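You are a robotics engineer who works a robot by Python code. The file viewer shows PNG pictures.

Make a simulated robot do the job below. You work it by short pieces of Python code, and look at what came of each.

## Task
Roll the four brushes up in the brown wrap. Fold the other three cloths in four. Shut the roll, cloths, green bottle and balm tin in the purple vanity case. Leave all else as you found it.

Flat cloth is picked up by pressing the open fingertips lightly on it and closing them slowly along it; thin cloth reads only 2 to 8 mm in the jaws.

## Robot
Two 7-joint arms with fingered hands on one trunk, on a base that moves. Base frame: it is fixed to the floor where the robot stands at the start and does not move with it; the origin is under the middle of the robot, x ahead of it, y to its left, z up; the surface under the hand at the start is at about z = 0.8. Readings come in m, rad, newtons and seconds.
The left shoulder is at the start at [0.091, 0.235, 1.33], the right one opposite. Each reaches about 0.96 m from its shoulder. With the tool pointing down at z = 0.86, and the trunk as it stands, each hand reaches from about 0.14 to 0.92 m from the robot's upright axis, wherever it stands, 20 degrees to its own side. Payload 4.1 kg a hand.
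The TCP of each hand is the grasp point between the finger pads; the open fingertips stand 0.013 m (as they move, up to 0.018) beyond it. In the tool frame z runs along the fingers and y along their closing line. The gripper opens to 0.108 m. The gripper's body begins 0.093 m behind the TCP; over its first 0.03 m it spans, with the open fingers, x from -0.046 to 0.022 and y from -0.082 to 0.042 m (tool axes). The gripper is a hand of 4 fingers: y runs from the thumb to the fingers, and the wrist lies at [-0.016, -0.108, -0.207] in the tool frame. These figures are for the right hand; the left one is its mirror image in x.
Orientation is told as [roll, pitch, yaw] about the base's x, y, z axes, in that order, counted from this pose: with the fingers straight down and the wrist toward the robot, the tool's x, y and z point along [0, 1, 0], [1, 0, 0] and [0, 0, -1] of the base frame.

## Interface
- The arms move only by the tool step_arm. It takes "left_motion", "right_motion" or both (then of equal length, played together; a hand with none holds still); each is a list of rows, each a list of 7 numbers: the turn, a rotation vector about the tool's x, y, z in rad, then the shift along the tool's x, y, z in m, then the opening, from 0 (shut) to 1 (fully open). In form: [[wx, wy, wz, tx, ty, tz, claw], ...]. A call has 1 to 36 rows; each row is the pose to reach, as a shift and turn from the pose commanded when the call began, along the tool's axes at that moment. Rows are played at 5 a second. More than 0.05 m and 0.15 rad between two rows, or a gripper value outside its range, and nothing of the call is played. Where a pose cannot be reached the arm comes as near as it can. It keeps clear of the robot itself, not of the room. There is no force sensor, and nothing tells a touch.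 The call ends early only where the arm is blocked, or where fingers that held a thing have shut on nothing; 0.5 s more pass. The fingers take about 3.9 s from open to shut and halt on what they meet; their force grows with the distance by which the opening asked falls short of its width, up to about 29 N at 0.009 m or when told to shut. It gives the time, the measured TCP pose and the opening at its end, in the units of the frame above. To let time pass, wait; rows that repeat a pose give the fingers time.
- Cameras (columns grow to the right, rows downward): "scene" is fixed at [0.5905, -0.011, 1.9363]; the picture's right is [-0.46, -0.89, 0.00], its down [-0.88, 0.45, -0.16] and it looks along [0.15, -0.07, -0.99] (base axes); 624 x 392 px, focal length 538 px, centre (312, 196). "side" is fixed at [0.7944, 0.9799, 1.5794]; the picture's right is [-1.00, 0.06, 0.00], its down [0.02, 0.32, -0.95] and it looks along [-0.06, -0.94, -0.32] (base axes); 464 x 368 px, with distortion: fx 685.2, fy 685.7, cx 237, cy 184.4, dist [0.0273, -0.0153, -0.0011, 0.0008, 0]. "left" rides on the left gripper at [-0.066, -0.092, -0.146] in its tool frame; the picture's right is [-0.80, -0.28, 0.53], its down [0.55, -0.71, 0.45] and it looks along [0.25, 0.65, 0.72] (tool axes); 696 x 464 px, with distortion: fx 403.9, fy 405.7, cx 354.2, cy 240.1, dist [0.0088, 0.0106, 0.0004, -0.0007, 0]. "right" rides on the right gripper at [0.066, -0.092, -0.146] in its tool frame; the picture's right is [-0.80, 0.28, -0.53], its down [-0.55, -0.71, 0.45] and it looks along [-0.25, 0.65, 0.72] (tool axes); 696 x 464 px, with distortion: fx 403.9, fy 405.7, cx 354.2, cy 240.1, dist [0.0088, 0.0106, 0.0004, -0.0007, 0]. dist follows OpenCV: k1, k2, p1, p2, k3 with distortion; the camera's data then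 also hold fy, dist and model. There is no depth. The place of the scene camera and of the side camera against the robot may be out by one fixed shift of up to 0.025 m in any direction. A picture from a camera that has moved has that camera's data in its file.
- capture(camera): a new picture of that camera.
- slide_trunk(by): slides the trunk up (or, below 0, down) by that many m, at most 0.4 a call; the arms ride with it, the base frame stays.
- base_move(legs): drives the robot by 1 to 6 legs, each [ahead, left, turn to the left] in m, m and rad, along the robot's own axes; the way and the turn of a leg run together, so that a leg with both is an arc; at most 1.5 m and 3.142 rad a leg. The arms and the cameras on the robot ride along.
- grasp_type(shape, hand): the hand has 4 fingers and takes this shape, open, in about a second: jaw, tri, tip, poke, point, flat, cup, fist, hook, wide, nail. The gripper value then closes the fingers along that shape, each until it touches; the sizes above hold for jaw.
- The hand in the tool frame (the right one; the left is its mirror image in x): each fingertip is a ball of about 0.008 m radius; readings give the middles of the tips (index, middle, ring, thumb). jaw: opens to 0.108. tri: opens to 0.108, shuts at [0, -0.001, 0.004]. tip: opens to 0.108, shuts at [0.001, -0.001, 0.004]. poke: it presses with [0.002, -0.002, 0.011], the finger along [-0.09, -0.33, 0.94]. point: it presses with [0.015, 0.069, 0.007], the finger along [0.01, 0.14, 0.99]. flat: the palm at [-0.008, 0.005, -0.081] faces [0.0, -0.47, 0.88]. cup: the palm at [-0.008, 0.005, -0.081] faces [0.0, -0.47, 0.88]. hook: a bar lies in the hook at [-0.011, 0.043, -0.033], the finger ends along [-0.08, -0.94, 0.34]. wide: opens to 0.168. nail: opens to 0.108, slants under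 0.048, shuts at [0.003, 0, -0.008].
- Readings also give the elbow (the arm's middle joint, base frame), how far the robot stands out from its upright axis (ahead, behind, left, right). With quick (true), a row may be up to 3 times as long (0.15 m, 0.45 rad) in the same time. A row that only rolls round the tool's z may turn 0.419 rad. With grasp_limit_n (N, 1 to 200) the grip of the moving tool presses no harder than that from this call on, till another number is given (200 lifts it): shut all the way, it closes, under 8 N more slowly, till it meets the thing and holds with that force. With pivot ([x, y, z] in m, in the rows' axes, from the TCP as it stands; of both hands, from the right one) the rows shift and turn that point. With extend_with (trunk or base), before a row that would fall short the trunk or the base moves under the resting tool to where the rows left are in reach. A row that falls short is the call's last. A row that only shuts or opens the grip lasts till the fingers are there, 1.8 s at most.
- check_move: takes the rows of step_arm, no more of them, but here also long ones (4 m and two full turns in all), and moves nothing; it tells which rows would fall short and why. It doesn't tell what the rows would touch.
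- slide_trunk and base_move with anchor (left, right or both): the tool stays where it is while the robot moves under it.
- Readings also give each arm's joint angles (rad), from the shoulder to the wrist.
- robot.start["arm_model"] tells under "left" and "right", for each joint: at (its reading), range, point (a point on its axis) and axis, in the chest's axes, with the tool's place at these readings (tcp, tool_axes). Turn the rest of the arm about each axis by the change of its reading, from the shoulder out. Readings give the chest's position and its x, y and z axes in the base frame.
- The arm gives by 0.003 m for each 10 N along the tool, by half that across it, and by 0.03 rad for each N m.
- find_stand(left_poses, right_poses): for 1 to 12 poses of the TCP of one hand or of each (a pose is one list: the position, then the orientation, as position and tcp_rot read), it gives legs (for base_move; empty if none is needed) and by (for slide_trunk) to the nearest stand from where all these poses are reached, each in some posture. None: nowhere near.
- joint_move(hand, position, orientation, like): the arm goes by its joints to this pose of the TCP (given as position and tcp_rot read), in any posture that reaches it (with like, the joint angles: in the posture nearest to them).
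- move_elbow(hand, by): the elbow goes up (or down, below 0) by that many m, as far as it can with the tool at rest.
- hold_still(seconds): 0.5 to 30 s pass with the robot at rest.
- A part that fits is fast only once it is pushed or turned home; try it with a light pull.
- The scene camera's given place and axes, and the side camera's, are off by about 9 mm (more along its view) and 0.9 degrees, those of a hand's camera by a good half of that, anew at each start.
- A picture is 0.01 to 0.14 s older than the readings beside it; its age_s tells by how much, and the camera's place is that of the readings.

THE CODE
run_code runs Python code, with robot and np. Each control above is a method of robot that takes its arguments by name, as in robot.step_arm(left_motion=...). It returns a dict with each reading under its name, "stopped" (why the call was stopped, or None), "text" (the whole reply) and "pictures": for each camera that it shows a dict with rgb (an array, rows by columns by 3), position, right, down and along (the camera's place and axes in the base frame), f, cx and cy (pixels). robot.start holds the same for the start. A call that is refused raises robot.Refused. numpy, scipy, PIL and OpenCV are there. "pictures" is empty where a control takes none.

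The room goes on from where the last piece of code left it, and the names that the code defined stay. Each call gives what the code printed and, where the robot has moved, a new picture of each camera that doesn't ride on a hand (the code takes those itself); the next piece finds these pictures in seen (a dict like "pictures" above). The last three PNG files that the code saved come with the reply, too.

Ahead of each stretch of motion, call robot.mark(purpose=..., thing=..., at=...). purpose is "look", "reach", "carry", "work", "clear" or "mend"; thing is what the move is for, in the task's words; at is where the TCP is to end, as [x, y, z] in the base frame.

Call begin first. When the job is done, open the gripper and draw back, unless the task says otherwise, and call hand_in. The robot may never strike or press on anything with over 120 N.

Request:
begin()

```text
The code runs in /workdir/runs/start0.
time: 0.0
left_position: [0.633, 0.2323, 1.2871]
left_tcp_rot: [0.0, 0.0, -0.002]
left_width: 0.1075
left_shape: jaw
left_fingertips: [[-0.0091, 0.0612, 0.0038], [0.0102, 0.061, 0.0044], [0.0276, 0.0617, 0.0006], [0.0067, -0.0612, 0.002]]
left_joint angles: [1.299, 1.182, -0.813, 2.135, 1.21, -1.607, 1.175]
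left_elbow: [0.348, 0.517, 1.366]
right_position: [0.602, -0.3089, 1.2829]
right_tcp_rot: [0.0, 0.002, 0.0]
right_width: 0.1079
right_shape: jaw
right_fingertips: [[0.0099, 0.0616, 0.0043], [-0.0101, 0.0616, 0.0045], [-0.0279, 0.0624, -0.0005], [-0.0065, -0.0608, 0.0026]]
right_joint angles: [1.115, 1.304, -0.497, 1.81, -1.85, 1.592, -2.47]
right_elbow: [0.298, -0.557, 1.351]
trunk travel left (down, up): [-0.821, 0.119]
robot x, y, heading: [0.0, -0.0027, -0.0]
stands out: [0.72, 0.29, 0.59, 0.64]
chest position: [0.0054, -0.0005, 1.3144]
chest axes: [[1.0, 0.0, -0.0041], [0.0, 1.0, 0.0004], [0.0041, -0.0004, 1.0]]
at 0 s; pictures: scene, side
```

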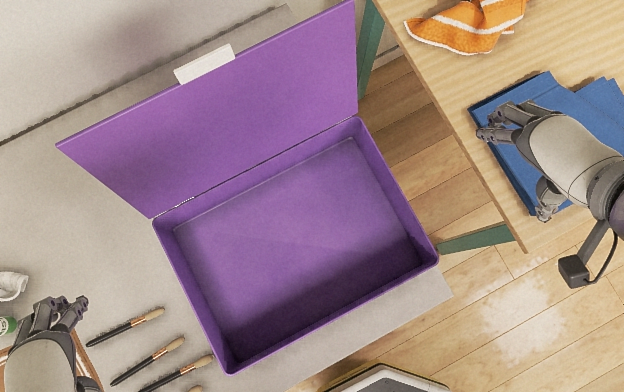

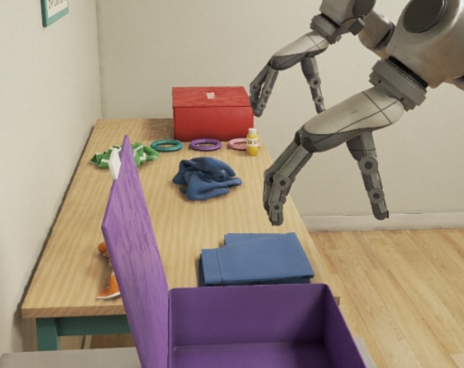

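```python
from PIL import Image
import json
print(robot.start.keys())
for k,v in robot.start.items():
    if k not in ('pictures','text'): print(k, v)
def save(p,name,scale=1):
    im=Image.fromarray(np.asarray(p['rgb']).astype(np.uint8))
    if scale!=1: im=im.resize((int(im.width*scale),int(im.height*scale)),Image.LANCZOS)
    im.save(name)
P={}
for c in ['left','right','scene']:
    r=robot.capture(camera=c)
    p=r['pictures'][c]
    P[c]=p
    print(c,{k:v for k,v in p.items() if k!='rgb'})
    save(p,c+'.png',2)
```

```text
dict_keys(['stopped', 'text', 'time', 'left_position', 'left_tcp_rot', 'left_width', 'left_shape', 'left_fingertips', 'left_joint angles', 'left_elbow', 'right_position', 'right_tcp_rot', 'right_width', 'right_shape', 'right_fingertips', 'right_joint angles', 'right_elbow', 'trunk travel left (down, up)', 'robot x, y, heading', 'stands out', 'chest position', 'chest axes', 'pictures', 'arm_model'])
stopped None
time 0.0
left_position [0.633, 0.2323, 1.2871]
left_tcp_rot [0.0, 0.0, -0.002]
left_width 0.1075
left_shape jaw
left_fingertips [[-0.0091, 0.0612, 0.0038], [0.0102, 0.061, 0.0044], [0.0276, 0.0617, 0.0006], [0.0067, -0.0612, 0.002]]
left_joint angles [1.299, 1.182, -0.813, 2.135, 1.21, -1.607, 1.175]
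left_elbow [0.348, 0.517, 1.366]
right_position [0.602, -0.3089, 1.2829]
right_tcp_rot [0.0, 0.002, 0.0]
right_width 0.1079
right_shape jaw
right_fingertips [[0.0099, 0.0616, 0.0043], [-0.0101, 0.0616, 0.0045], [-0.0279, 0.0624, -0.0005], [-0.0065, -0.0608, 0.0026]]
right_joint angles [1.115, 1.304, -0.497, 1.81, -1.85, 1.592, -2.47]
right_elbow [0.298, -0.557, 1.351]
trunk travel left (down, up) [-0.821, 0.119]
robot x, y, heading [0.0, -0.0027, -0.0]
stands out [0.72, 0.29, 0.59, 0.64]
chest position [0.0054, -0.0005, 1.3144]
chest axes [[1.0, 0.0, -0.0041], [0.0, 1.0, 0.0004], [0.0041, -0.0004, 1.0]]
arm_model {'left': {'at': [1.29905, 1.18124, -0.8135, 2.13489, 1.20934, -1.60692, 1.17391], 'range': [[-1.15192, 2.96706], [-0.40143, 2.56563], [-2.56563, 2.56563], [0.03491, 2.51327], [-2.86234, 2.86234], [-2.00713, 2.00713], [-3.00197, 3.00197]], 'point': [[0.0646, 0.1661, 0.0005], [0.0855, 0.235, 0.0158], [0.1559, 0.3255, 0.0235], [0.3429, 0.5179, 0.0526], [0.4014, 0.4315, 0.0883], [0.5128, 0.2497, 0.1841], [0.5462, 0.2496, 0.1404]], 'axis': [[0.0012, -0.9554, -0.2952], [0.2647, -0.2843, 0.9215], [-0.6126, -0.7875, -0.067], [0.3193, -0.169, -0.9325], [-0.2835, 0.9219, -0.2642], [-0.7329, -0.3859, -0.5602], [-0.6078, 0.0015, 0.7941]], 'slides': [False, False, False, False, False, False, False], 'tcp': [0.6225, 0.2332, -0.022], 'tool_axes': [[0.0014, 1.0, -0.0008], [1.0, -0.0014, 0.0075], [0.0075, -0.0008, -1.0]]}, 'right': {'at': [1.11527, 1.30306, -0.49812, 1.8106, -1.8504, 1.59104, -2.47034], 'range': [[-1.15192, 2.96706], [-0.40143, 2.56563], [-2.56563, 2.56563], [0.03491, 2.51327], [-2.86234, 2.86234], [-2.00713, 2.00713], [-3.00197, 3.00197]], 'point': [[0.0646, -0.1652, 0.0006], [0.0841, -0.2352, 0.0124], [0.1396, -0.3357, 0.0153], [0.2925, -0.5569, 0.0382], [0.3773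, -0.5148, 0.0947], [0.4821, -0.3241, 0.1802], [0.5154, -0.3242, 0.1365]], 'axis': [[-0.0012, -0.9552, 0.2959], [-0.4365, -0.2657, -0.8596], [0.4828, -0.8754, 0.0254], [-0.4584, -0.2279, 0.859], [0.6101, 0.6221, 0.4907], [-0.4946, 0.7829, -0.3776], [0.6065, -0.0003, -0.7951]], 'slides': [False, False, False, False, False, False, False], 'tcp': [0.5915, -0.308, -0.0261], 'tool_axes': [[0.0, 1.0, -0.0004], [1.0, 0.0, 0.0059], [0.0059, -0.0004, -1.0]]}}
left {'position': array([0.5409, 0.1669, 1.4329]), 'right': array([-0.2839, -0.7972, -0.5329]), 'down': array([-0.7045,  0.5504, -0.448 ]), 'along': array([ 0.6504,  0.2483, -0.7179]), 'f': 403.9, 'cx': 354.2, 'cy': 240.1, 'fy': 405.7, 'dist': array([ 0.0088,  0.0106,  0.0004, -0.0007,  0.    ]), 'model': 'radial', 'age_s': 0.13}
right {'position': array([ 0.511 , -0.2452,  1.4294]), 'right': array([ 0.2833, -0.7985,  0.5312]), 'down': array([-0.7063, -0.5484, -0.4477]), 'along': array([ 0.6488, -0.2483, -0.7193]), 'f': 403.9, 'cx': 354.2, 'cy': 240.1, 'fy': 405.7, 'dist': array([ 0.0088,  0.0106,  0.0004, -0.0007,  0.    ]), 'model': 'radial', 'age_s': 0.126}
scene {'position': array([ 0.5905, -0.011 ,  1.9363]), 'right': array([-0.4554, -0.8903,  0.    ]), 'down': array([-0.8781,  0.4492, -0.1647]), 'along': array([ 0.1466, -0.075 , -0.9863]), 'f': 538.5, 'cx': 312.0, 'cy': 196.0, 'age_s': 0.109}
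at 0 s; pictures: left.png, right.png, scene.png
```

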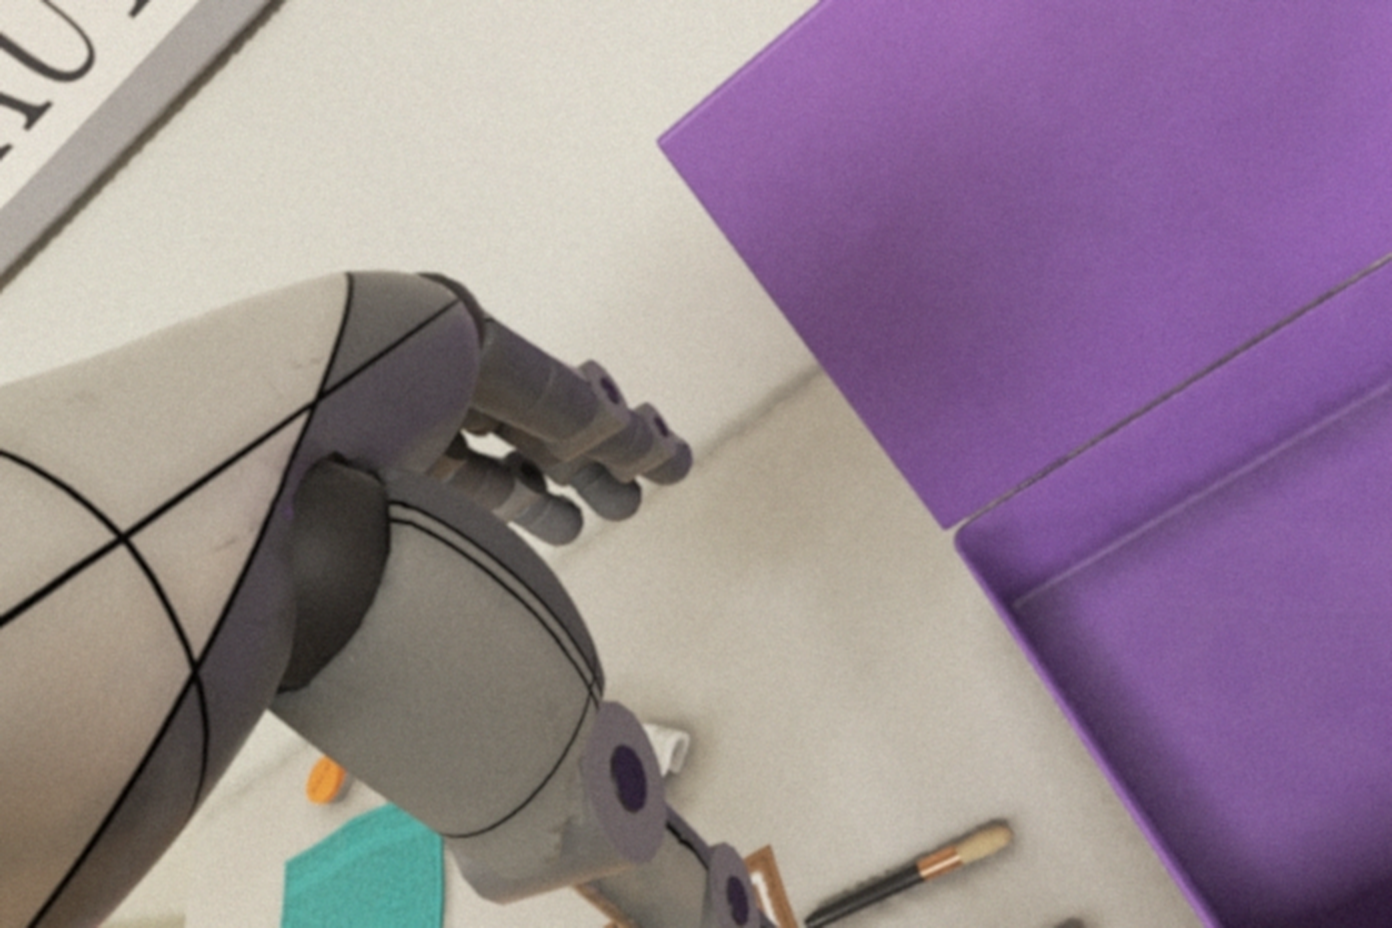

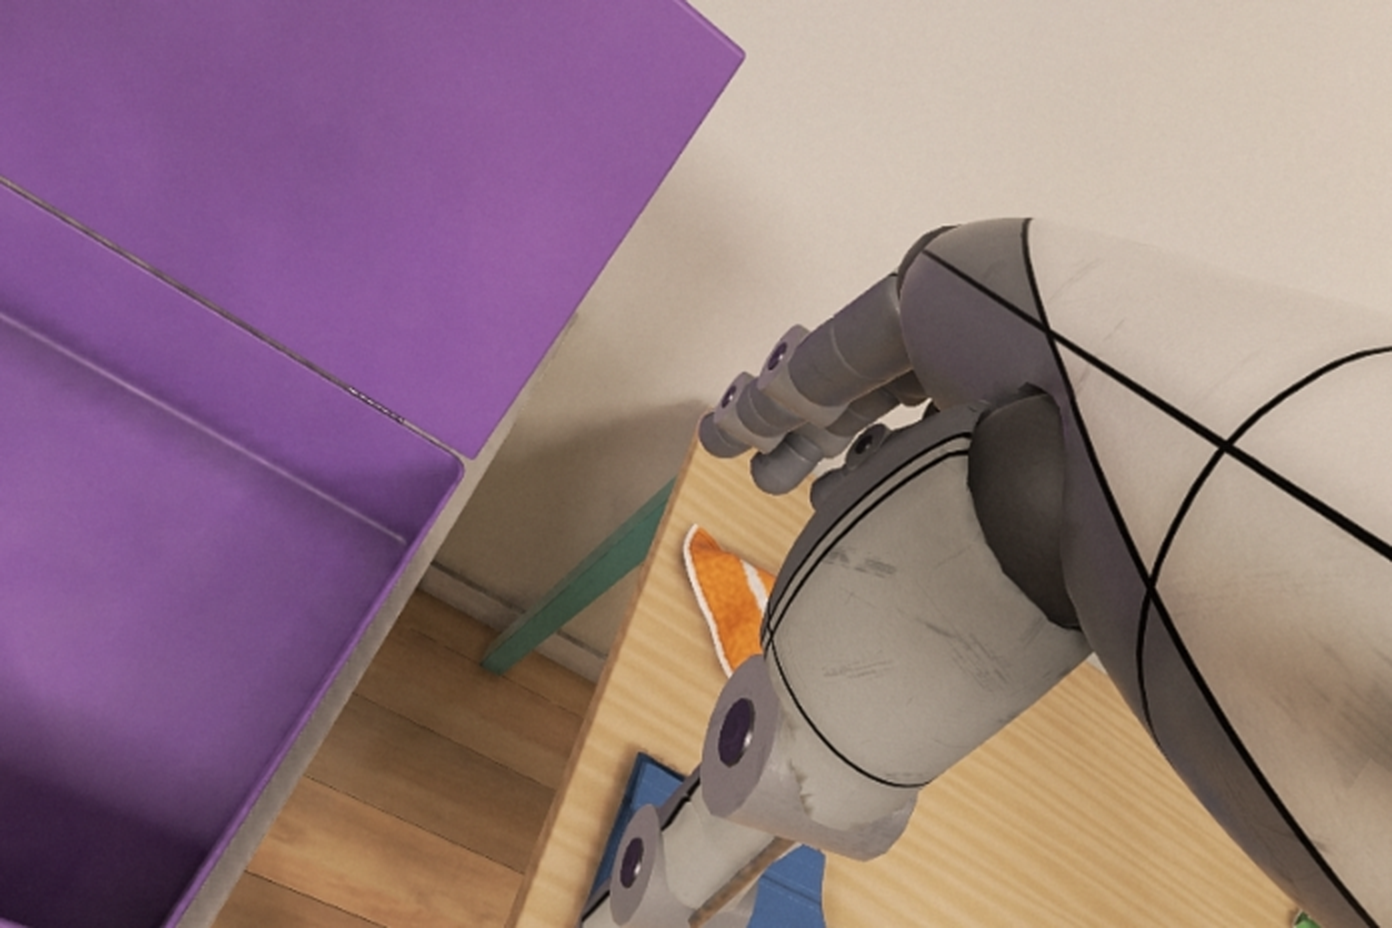

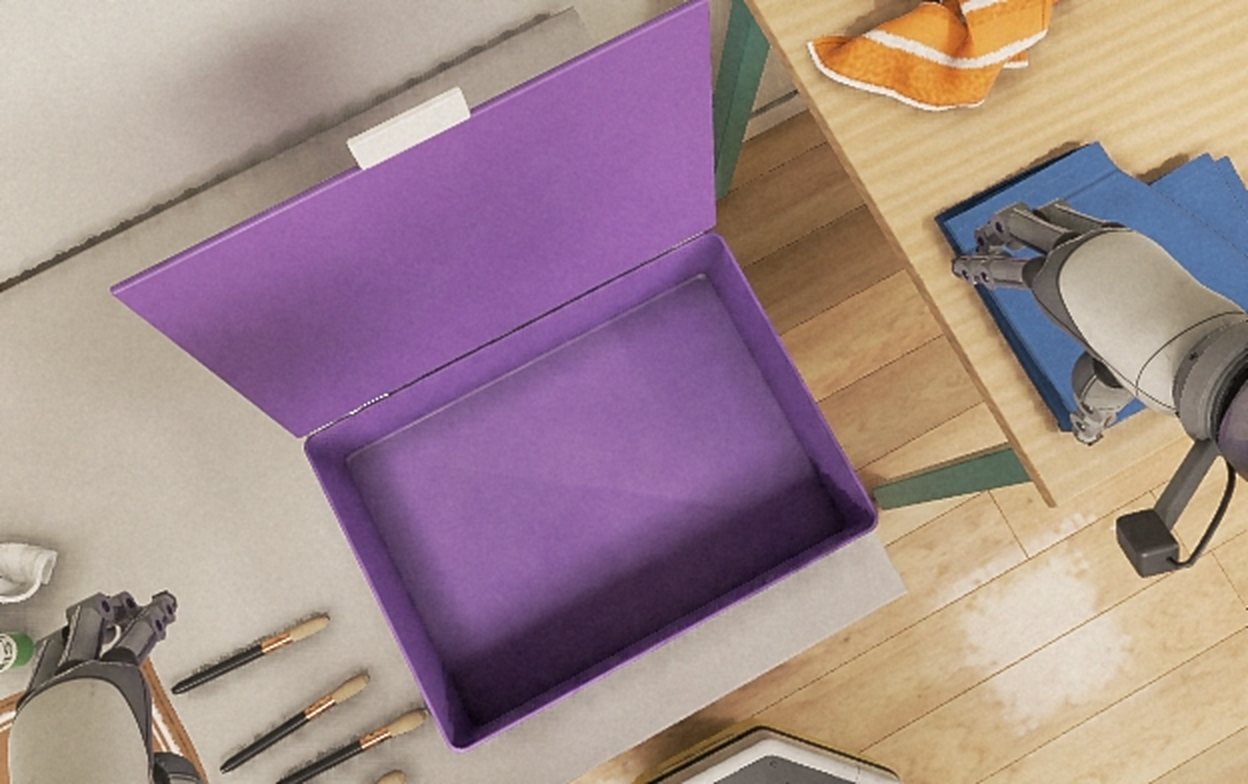

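```python
import cv2
from scipy.spatial.transform import Rotation as Rot
np.set_printoptions(precision=4,suppress=True,linewidth=160)
R0=np.array([[0,1,0],[1,0,0],[0,0,-1.]]).T  # columns: tool x,y,z in base
def rpy2R(rpy):
    return Rot.from_euler('xyz',rpy).as_matrix()@R0
def R2rpy(R):
    return Rot.from_matrix(R@R0.T).as_euler('xyz')
def Kd(p):
    K=np.array([[p['f'],0,p['cx']],[0,p.get('fy',p['f']),p['cy']],[0,0,1.]])
    d=np.array(p.get('dist',np.zeros(5)),float)
    return K,d
def camR(p): return np.array([p['right'],p['down'],p['along']],float).T
def ray(p,uv):
    K,d=Kd(p)
    n=cv2.undistortPoints(np.array(uv,float).reshape(-1,1,2),K,d).reshape(-1,2)
    v=np.c_[n,np.ones(len(n))]@camR(p).T
    return v/np.linalg.norm(v,axis=1,keepdims=True)
def onz(p,uv,z):
    v=ray(p,uv); o=np.array(p['position'])
    t=(z-o[2])/v[:,2]
    out=o+v*t[:,None]
    return out[0] if np.ndim(uv)==1 else out
def proj(p,X):
    X=np.atleast_2d(np.array(X,float))
    c=(X-np.array(p['position']))@camR(p)
    K,d=Kd(p)
    x=c[:,0]/c[:,2]; y=c[:,1]/c[:,2]; r2=x*x+y*y
    k=1+d[0]*r2+d[1]*r2**2+d[4]*r2**3
    xd=x*k+2*d[2]*x*y+d[3]*(r2+2*x*x); yd=y*k+d[2]*(r2+2*y*y)+2*d[3]*x*y
    uv=np.c_[K[0,0]*xd+K[0,2],K[1,1]*yd+K[1,2]]
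    uv[(c[:,2]<=0.01)|(r2>2.0)]=-1e4
    return uv
def tri(obs):
    A=np.zeros((3,3));b=np.zeros(3);L=[]
    for p,uv in obs:
        v=ray(p,uv)[0];o=np.array(p['position'])
        M=np.eye(3)-np.outer(v,v);A+=M;b+=M@o;L.append((M,o))
    X=np.linalg.solve(A,b)
    return X,[float(np.linalg.norm(M@(X-o))) for M,o in L]
def top(p,z,xr,yr,res=0.001,grid=0.05,name=None):
    # top view: up = +x, left = +y
    xs=np.arange(xr[1],xr[0],-res); ys=np.arange(yr[1],yr[0],-res)
    Y,X=np.meshgrid(ys,xs)
    uv=proj(p,np.c_[X.ravel(),Y.ravel(),np.full(X.size,z)]).astype(np.float32)
    im=cv2.remap(np.asarray(p['rgb']).astype(np.uint8),uv[:,0].reshape(X.shape),uv[:,1].reshape(X.shape),cv2.INTER_CUBIC)
    im=np.ascontiguousarray(im)
    if grid:
        ov=im.copy()
        for x in np.arange(np.ceil(xr[0]/grid)*grid,xr[1],grid):
            r=int(round((xr[1]-x)/res)); cv2.line(ov,(0,r),(im.shape[1],r),(255,0,0),1)
        for y in np.arange(np.ceil(yr[0]/grid)*grid,yr[1],grid):
            c=int(round((yr[1]-y)/res)); cv2.line(ov,(c,0),(c,im.shape[0]),(255,0,0),1)
        im=cv2.addWeighted(ov,0.3,im,0.7,0)
        for x in np.arange(np.ceil(xr[0]/grid)*grid,xr[1],grid):
            r=int(round((xr[1]-x)/res)); cv2.putText(im,'%.2f'%x,(2,r-2),0,0.4,(0,0,255),1)
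        for y in np.arange(np.ceil(yr[0]/grid)*grid,yr[1],grid):
            c=int(round((yr[1]-y)/res)); cv2.putText(im,'%.2f'%y,(c+1,12),0,0.4,(0,0,255),1)
    if name: Image.fromarray(im).save(name)
    return im
P['side']=robot.start['pictures']['side']
top(P['scene'],0.8,(0.2,1.2),(-0.8,0.7),name='a.png',grid=0.1,res=0.0012)
top(P['left'],0.8,(0.4,1.2),(-0.2,1.4),name='b.png',grid=0.1,res=0.0012)
save(P['side'],'c.png',3)
# case corners
s=P['scene'];l=P['left'];r=P['right']
print(tri([(s,(304/2,441/2)),(l,(955/2,538/2))]))
print(tri([(s,(720/2,234/2)),(r,(464/2,463/2))]))
print(tri([(s,(111/2,291/2)),(l,(657/2,143/2))]))
print(tri([(s,(173/2,690/2)),(l,(806/2,921/2))]))
print(tri([(s,(329/2,618/2)),(l,(1012/2,830/2))]))
print(tri([(s,(808/2,44/2)),(r,(695/2,525/2))]))
```

```text
(array([0.835 , 0.1978, 0.9179]), [0.006918459378762717, 0.006918459378762777])
(array([ 0.8348, -0.2409,  0.94  ]), [0.0020581634480079775, 0.002058163448007932])
(array([0.9054, 0.1999, 1.2466]), [0.006828197255741107, 0.006828197255741053])
(array([0.701 , 0.4777, 0.7333]), [0.003269206139024123, 0.0032692061390240134])
(array([0.6852, 0.2803, 0.7863]), [0.005965379249333654, 0.005965379249333802])
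(array([ 1.0233, -0.4689,  0.7915]), [0.0010896512729840796, 0.0010896512729840593])
at 0 s; pictures: a.png, b.png, c.png
```

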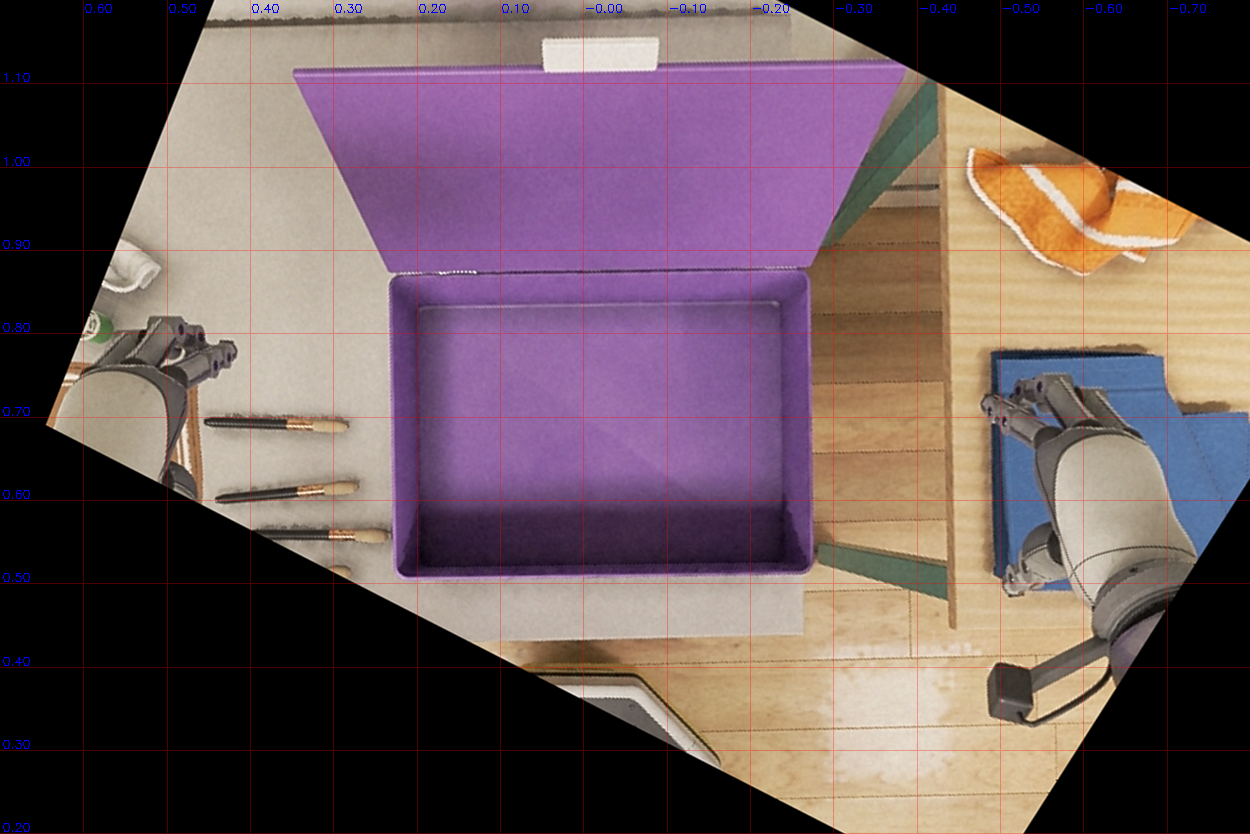

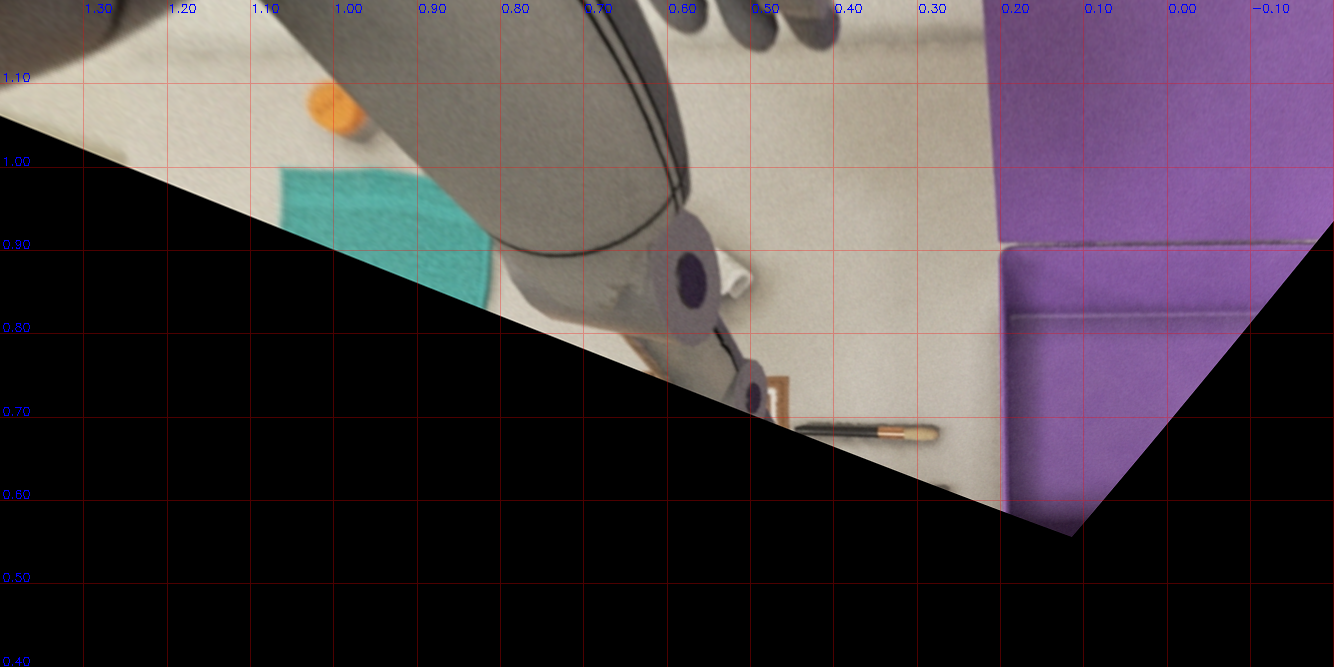

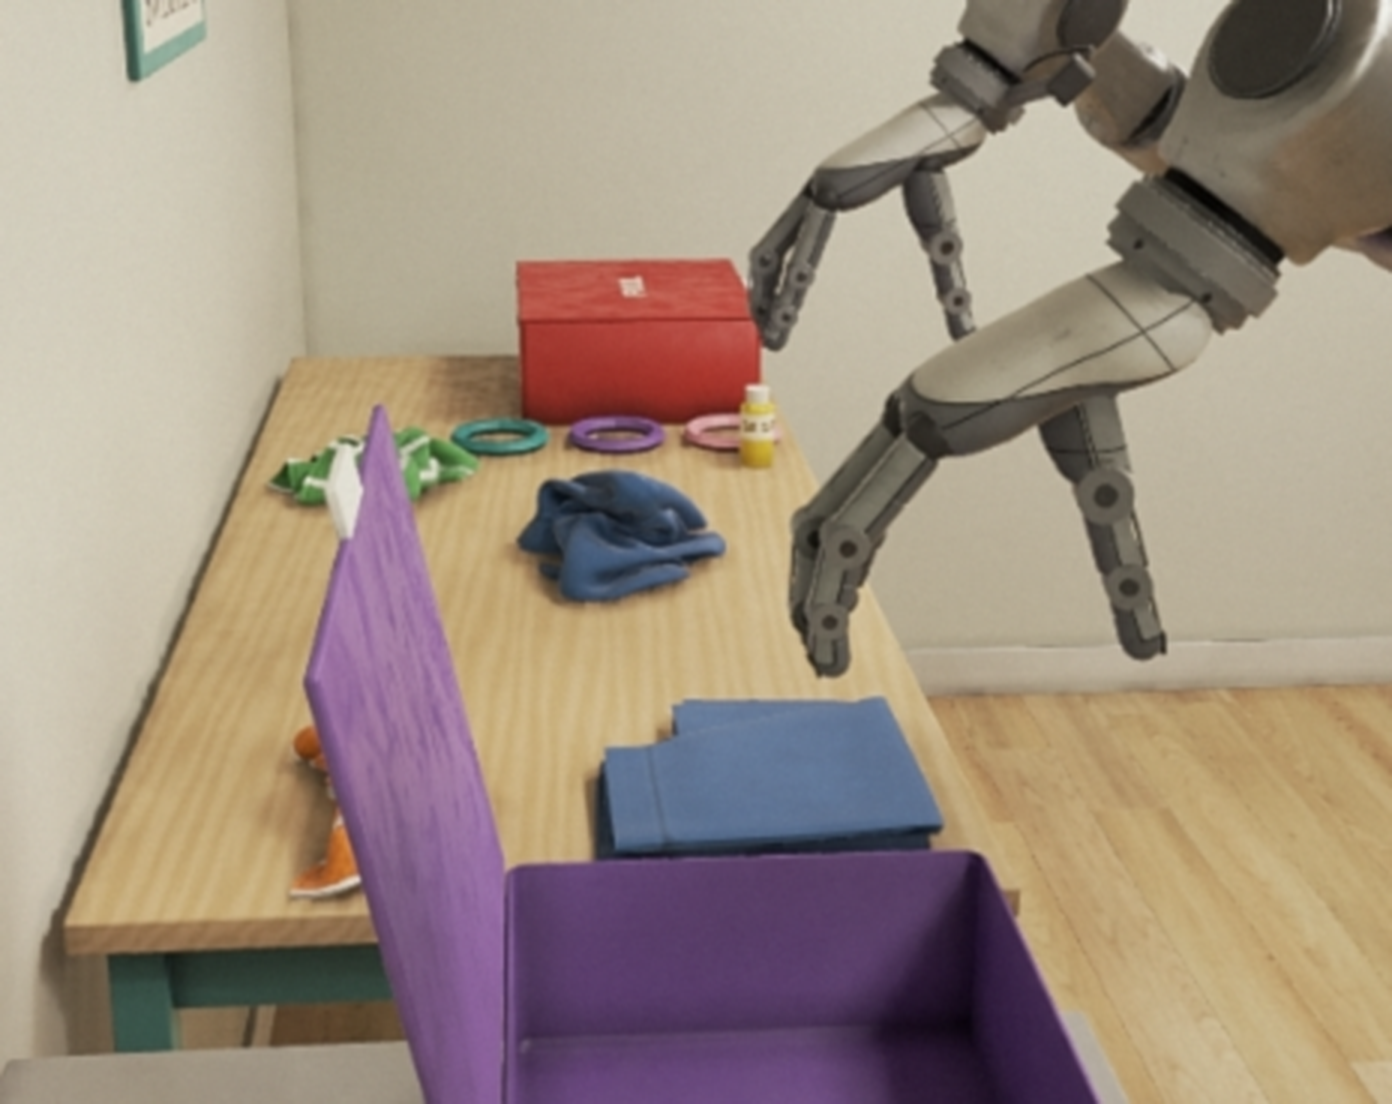

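```python
from scipy.interpolate import PchipInterpolator, CubicHermiteSpline
H=['left','right']
last=robot.start
CMD={}
def meas(h,r=None):
    r=r or last
    return np.array(r[h+'_position'],float), rpy2R(r[h+'_tcp_rot'])
def sync(r,hands=H):
    for h in hands:
        p,R=meas(h,r); c=CMD[h][2] if h in CMD else 1.0
        CMD[h]=(p,R,c)
sync(last)
def W(p=None,rpy=None,c=None,R=None,n=None):
    return dict(p=None if p is None else np.array(p,float),R=R if R is not None else (None if rpy is None else rpy2R(rpy)),c=c,n=n)
def plan(wp,v=0.04,w=0.12,cr=0.05,start=None):
    start=start or CMD
    hs=list(wp.keys()); N=len(wp[hs[0]])
    data={}
    for h in hs:
        p0,R0_,c0=start[h]; ps=[p0];Rs=[R0_];cs=[c0]
        assert len(wp[h])==N
        for q in wp[h]:
            ps.append(ps[-1] if q['p'] is None else q['p']); Rs.append(Rs[-1] if q['R'] is None else q['R']); cs.append(cs[-1] if q['c'] is None else q['c'])
        data[h]=(np.array(ps),Rs,np.array(cs))
    dur=[]
    for i in range(N):
        d=0.5
        for h in hs:
            ps,Rs,cs=data[h]
            d=max(d,np.linalg.norm(ps[i+1]-ps[i])/v,Rot.from_matrix(Rs[i].T@Rs[i+1]).magnitude()/w,abs(cs[i+1]-cs[i])/cr)
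        if i==0: d+=0.7
        if i==N-1: d+=0.7
        for h in hs:
            if wp[h][i]['n']: d=max(d,wp[h][i]['n'])
        dur.append(d)
    T=np.r_[0,np.cumsum(dur)]
    n=int(np.ceil(T[-1]-1e-6))
    while True:
        ts=np.linspace(0,T[-1],n+1); out={}; ok=True
        for h in hs:
            ps,Rs,cs=data[h]
            rv=np.array([Rot.from_matrix(Rs[0].T@R).as_rotvec() for R in Rs])
            Y=np.c_[ps,rv,cs]
            D=PchipInterpolator(T,Y,axis=0).derivative()(T)
            D[0]*=0.35;D[-1]*=0.25
            Z=CubicHermiteSpline(T,Y,D,axis=0)(ts)
            poses=[(z[:3],Rs[0]@Rot.from_rotvec(z[3:6]).as_matrix(),float(np.clip(z[6],0,1))) for z in Z]
            for a,b in zip(poses[:-1],poses[1:]):
                if np.linalg.norm(a[0]-b[0])>0.0485 or Rot.from_matrix(a[1].T@b[1]).magnitude()>0.146: ok=False
            out[h]=poses[1:]
        if ok: return out
        n+=1
def torows(h,poses,start=None):
    p0,R0_,c0=(start or CMD)[h]
    return [[float(x) for x in np.r_[Rot.from_matrix(R0_.T@R).as_rotvec(),R0_.T@(p-p0),c]] for p,R,c in poses]
def show(r,hands=H):
    for h in hands:
        p,R=meas(h,r)
        print(h,'p',p,'rpy',r[h+'_tcp_rot'],'w',r[h+'_width'],'| err',(p-CMD[h][0]).round(4),'%.3f'%Rot.from_matrix(R.T@CMD[h][1]).magnitude(),'elbow',r[h+'_elbow'],'q',r[h+'_joint angles'])
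    print('t',r['time'],'stopped',r['stopped'],'base',r['robot x, y, heading'],'chest',r['chest position'])
def play(out,quiet=False,**kw):
    global last
    n=len(next(iter(out.values()))); k=int(np.ceil(n/36)); sz=int(np.ceil(n/k))
    for i in range(0,n,sz):
        args={h+'_motion':torows(h,out[h][i:i+sz]) for h in out}
        r=robot.step_arm(**args,**kw); last=r
        for h in out: CMD[h]=out[h][i:i+sz][-1]
        if r['stopped']:
            print('STOPPED',r['text']); show(r,list(out)); sync(r,list(out)); return r
    if not quiet: show(r,list(out))
    return r
def go(left=None,right=None,v=0.04,w=0.12,cr=0.05,**kw):
    wp={h:x for h,x in (('left',left),('right',right)) if x}
    return play(plan(wp,v,w,cr),**kw)
def chk(left=None,right=None,v=0.04,w=0.12,cr=0.05,full=False):
    wp={h:x for h,x in (('left',left),('right',right)) if x}
    out=plan(wp,v,w,cr); n=len(next(iter(out.values())))
    idx=np.unique(np.linspace(0,n-1,min(n,36)).round().astype(int))
    r=robot.check_move(**{h+'_motion':torows(h,[out[h][i] for i in idx]) for h in out})
    print(n,'rows:',r['text']); return r
PICS=[]
def snap(c,name=None,scale=2):
    p=robot.capture(camera=c)['pictures'][c]; p=dict(p); p['cam']=c
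    if c in H: p['tcp']=meas(c)
    PICS.append(p)
    if name: save(p,name,scale)
    print('pic',len(PICS)-1,c)
    return p
CAM={'left':(np.array([-0.066,-0.092,-0.146]),np.array([[-0.80,-0.28,0.53],[0.55,-0.71,0.45],[0.25,0.65,0.72]]).T),
     'right':(np.array([0.066,-0.092,-0.146]),np.array([[-0.80,0.28,-0.53],[-0.55,-0.71,0.45],[-0.25,0.65,0.72]]).T)}
def fakecam(h,p,R):
    o,A=CAM[h]; B=R@A
    d=dict(P[h]); d['position']=np.array(p)+R@o; d['right'],d['down'],d['along']=B.T
    return d
for pos,rpy in [([0.42,0.55,1.36],[0,0,1.0]),([0.42,0.6,1.38],[0,-0.15,1.0]),([0.40,0.6,1.38],[0,0.0,0.8])]:
    f=fakecam('left',pos,rpy2R(rpy))
    print(pos,rpy,f['position']); print(onz(f,[(350,0),(696,0),(696,464),(400,464),(350,230),(520,230)],0.8))
    chk(left=[W(pos,rpy)])
```

```text
[0.42, 0.55, 1.36] [0, 0, 1.0] [0.4258 0.4369 1.506 ]
[[1.4231 1.7975 0.8   ]
 [1.2636 0.6735 0.8   ]
 [0.4844 0.4188 0.8   ]
 [0.2435 0.7403 0.8   ]
 [0.5829 1.1361 0.8   ]
 [0.7124 0.7537 0.8   ]]
12 rows: every row is in reach
left fingertips at the last pose, as now bent (base frame): [[0.459, 0.597, 1.357], [0.443, 0.607, 1.357], [0.428, 0.618, 1.361], [0.38, 0.503, 1.359]]
[0.42, 0.6, 1.38] [0, -0.15, 1.0] [0.4146 0.4694 1.5106]
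[[2.0764 2.751  0.8   ]
 [1.4685 0.8471 0.8   ]
 [0.5325 0.5414 0.8   ]
 [0.2816 0.881  0.8   ]
 [0.6644 1.399  0.8   ]
 [0.7962 0.9188 0.8   ]]
13 rows: every row is in reach
left fingertips at the last pose, as now bent (base frame): [[0.459, 0.647, 1.386], [0.443, 0.657, 1.386], [0.428, 0.667, 1.39], [0.38, 0.554, 1.37]]
[0.4, 0.6, 1.38] [0, 0.0, 0.8] [0.3832 0.488  1.526 ]
[[1.6663 1.6555 0.8   ]
 [1.2759 0.5553 0.8   ]
 [0.4386 0.4578 0.8   ]
 [0.2615 0.831  0.8   ]
 [0.6844 1.1605 0.8   ]
 [0.7368 0.7488 0.8   ]]
13 rows: every row is in reach
left fingertips at the last pose, as now bent (base frame): [[0.447, 0.638, 1.377], [0.434, 0.651, 1.377], [0.421, 0.664, 1.381], [0.351, 0.561, 1.379]]
at 0 s; pictures: scene, side
```

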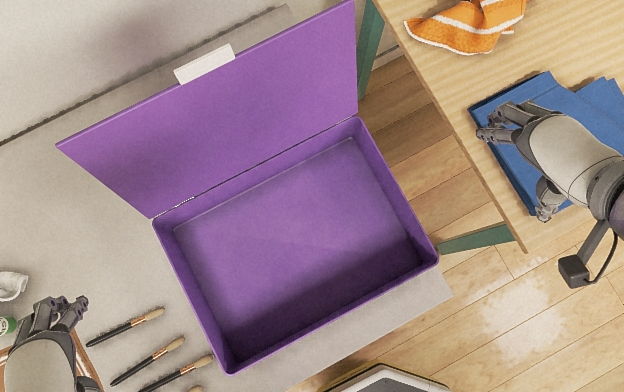

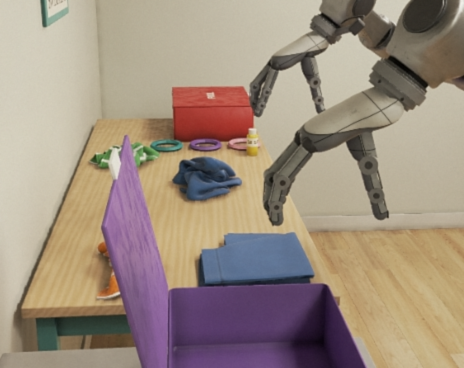

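```python
robot.mark(purpose='look',thing='brown wrap, cloths, green bottle and balm tin',at=[0.38,0.58,1.38])
go(left=[W([0.38,0.58,1.38],[0,-0.05,1.1])],right=[W([0.43,-0.25,1.28],[0,0,0])])
a=snap('left','a.png'); b=snap('right','b.png')
top(a,0.8,(0.2,1.3),(0.2,1.9),name='c.png',grid=0.1,res=0.0012)
```

```text
left p [0.3781 0.5806 1.3809] rpy [-0.002, -0.054, 1.099] w 0.1075 | err [-0.0019  0.0006  0.0009] 0.005 elbow [-0.021, 0.556, 1.507] q [1.129, 2.283, -0.768, 2.299, 1.539, -1.587, 1.527]
right p [ 0.4285 -0.2494  1.2809] rpy [0.0, 0.002, 0.0] w 0.1079 | err [-0.0015  0.0006  0.0009] 0.002 elbow [0.26, -0.575, 1.383] q [1.136, 1.429, -0.391, 2.328, -1.637, 1.73, -2.014]
t 3.8 stopped None base [0.0, -0.0027, -0.0] chest [0.0026, 0.0005, 1.3146]
pic 0 left
pic 1 right
at 4 s; pictures: scene, side, a.png, b.png, c.png
```

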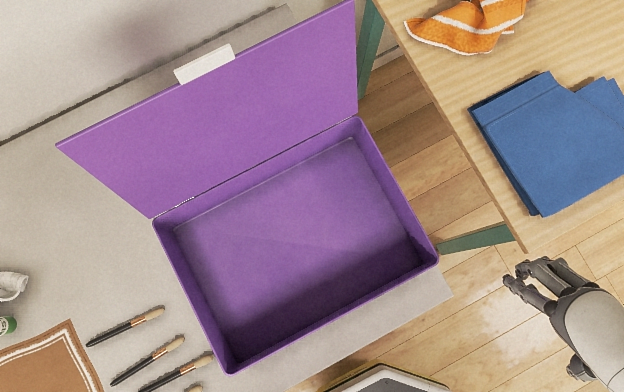

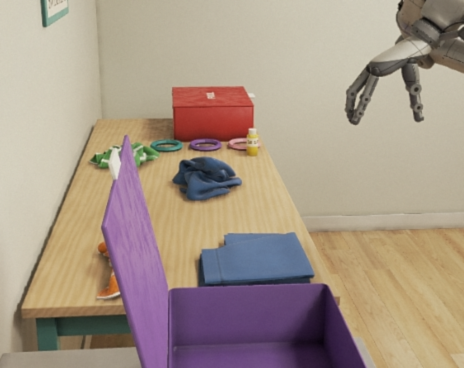

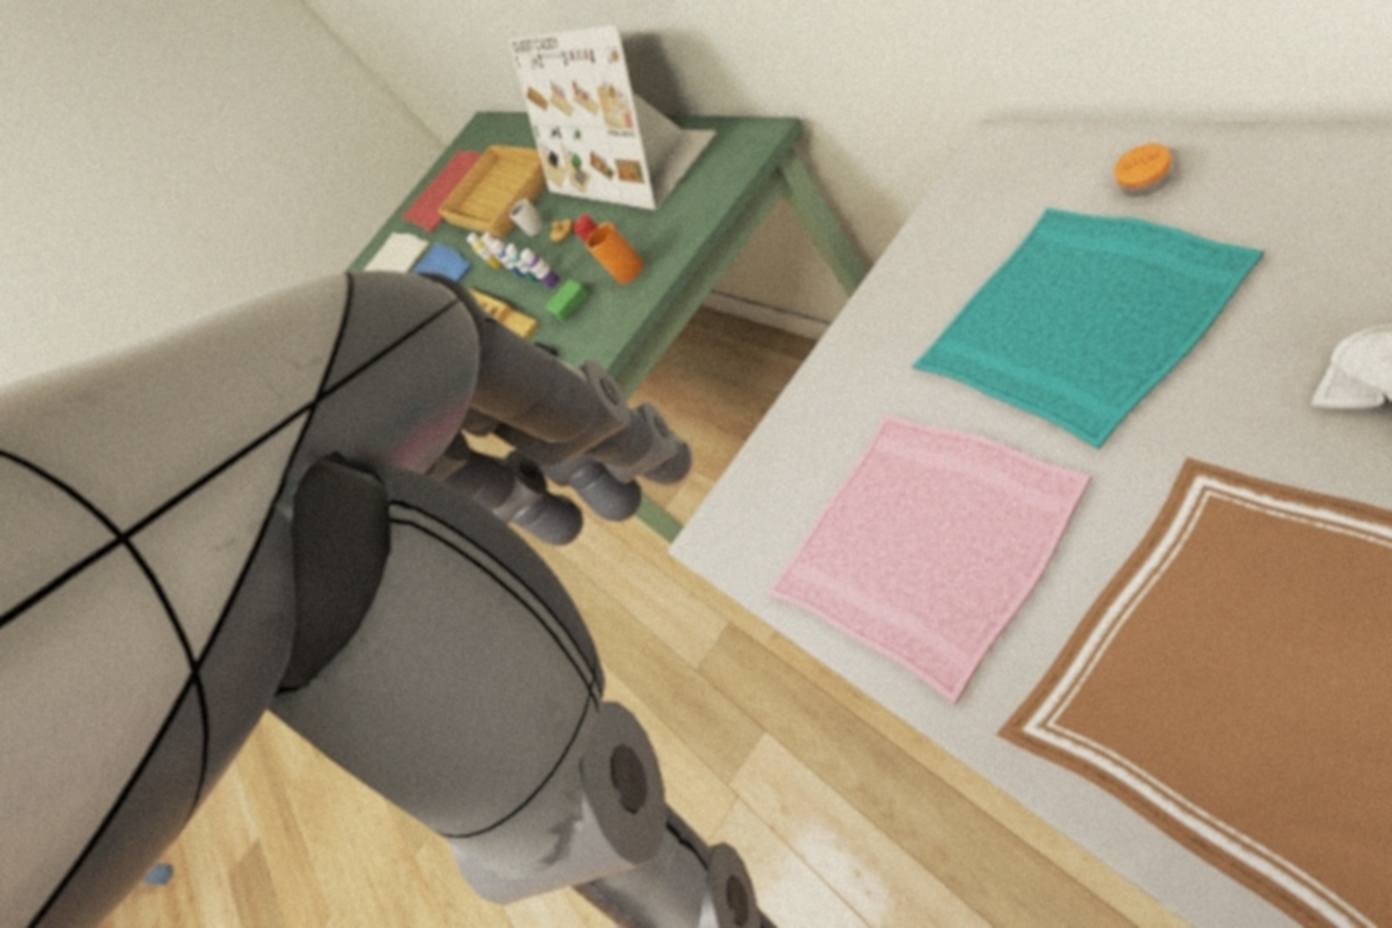

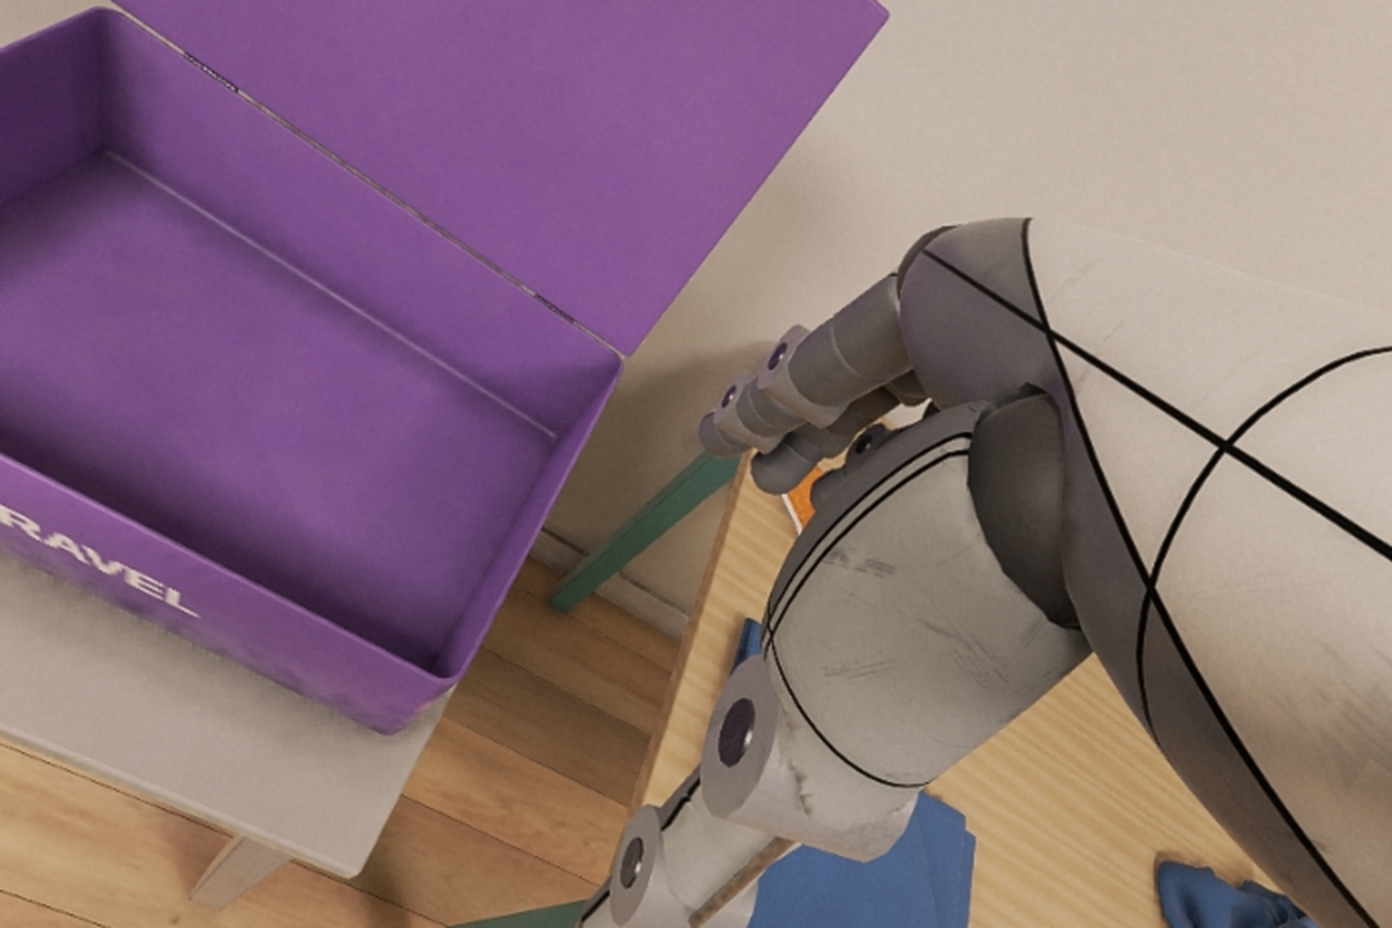

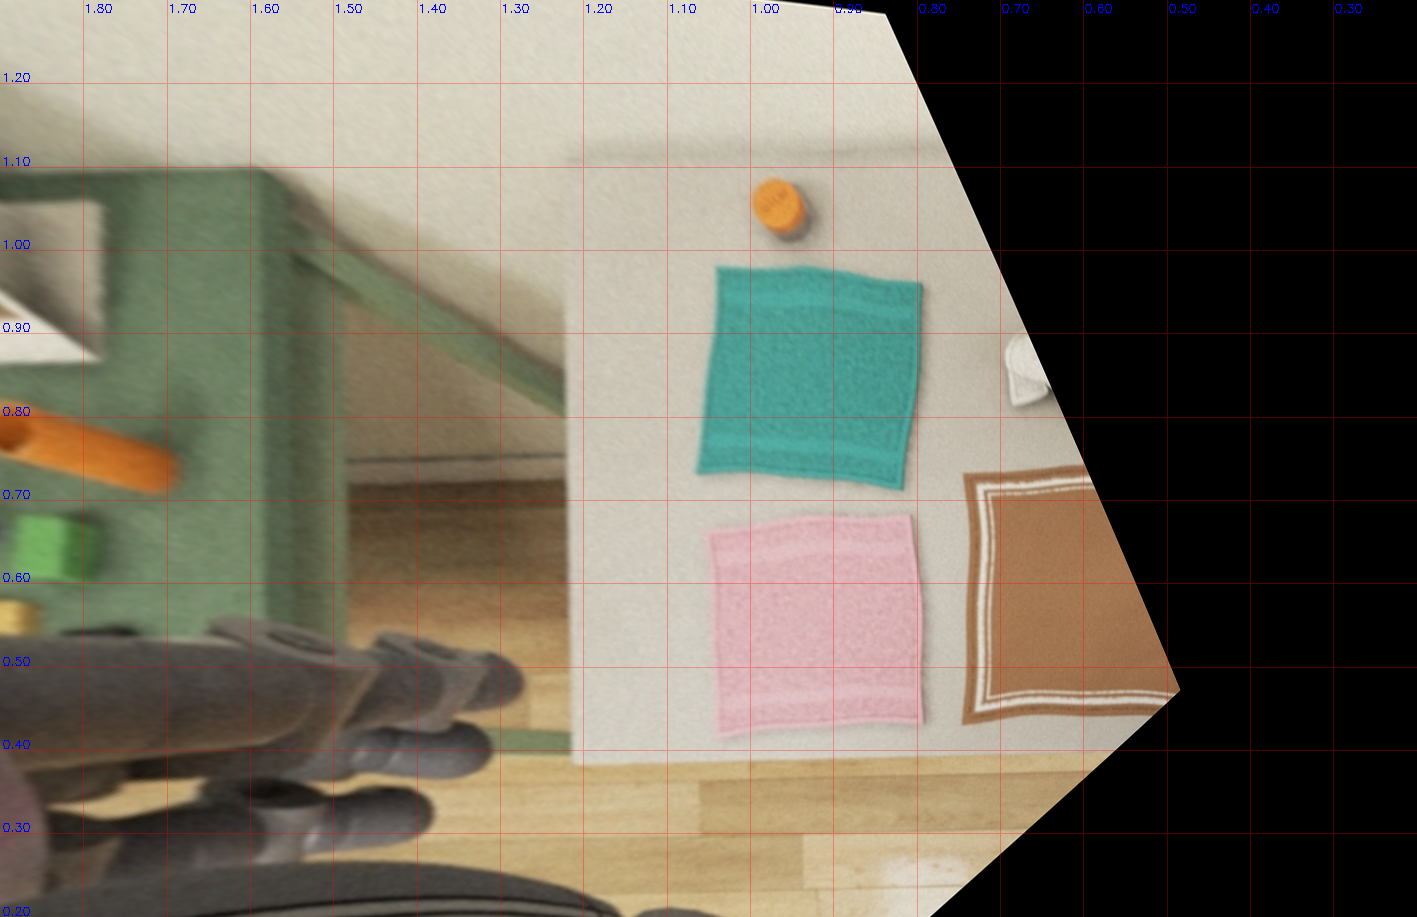

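```python
def base(legs,**kw):
    global last
    r=robot.base_move(legs=legs,**kw); last=r; sync(r); show(r); return r
sc=snap('scene')
robot.mark(purpose='reach',thing='brushes',at=[0.43,0.33,1.28])
base([[0,0.58,0]])
a=snap('right','a.png'); b=snap('left','b.png')
top(a,0.8,(0.35,1.15),(0.1,1.1),name='c.png',grid=0.05,res=0.0008)
```

```text
pic 2 scene
left p [0.3748 1.1618 1.3814] rpy [0.0, -0.049, 1.103] w 0.1075 | err [0. 0. 0.] 0.000 elbow [-0.023, 1.139, 1.507] q [1.129, 2.279, -0.764, 2.293, 1.546, -1.592, 1.525]
right p [0.4284 0.3325 1.2805] rpy [0.002, 0.004, 0.003] w 0.1079 | err [0. 0. 0.] 0.000 elbow [0.261, 0.008, 1.383] q [1.136, 1.431, -0.391, 2.328, -1.637, 1.728, -2.016]
t 7.4 stopped None base [-0.0023, 0.5821, 0.005] chest [0.0017, 0.5808, 1.3146]
pic 3 right
pic 4 left
at 7 s; pictures: scene, side, a.png, b.png, c.png
```

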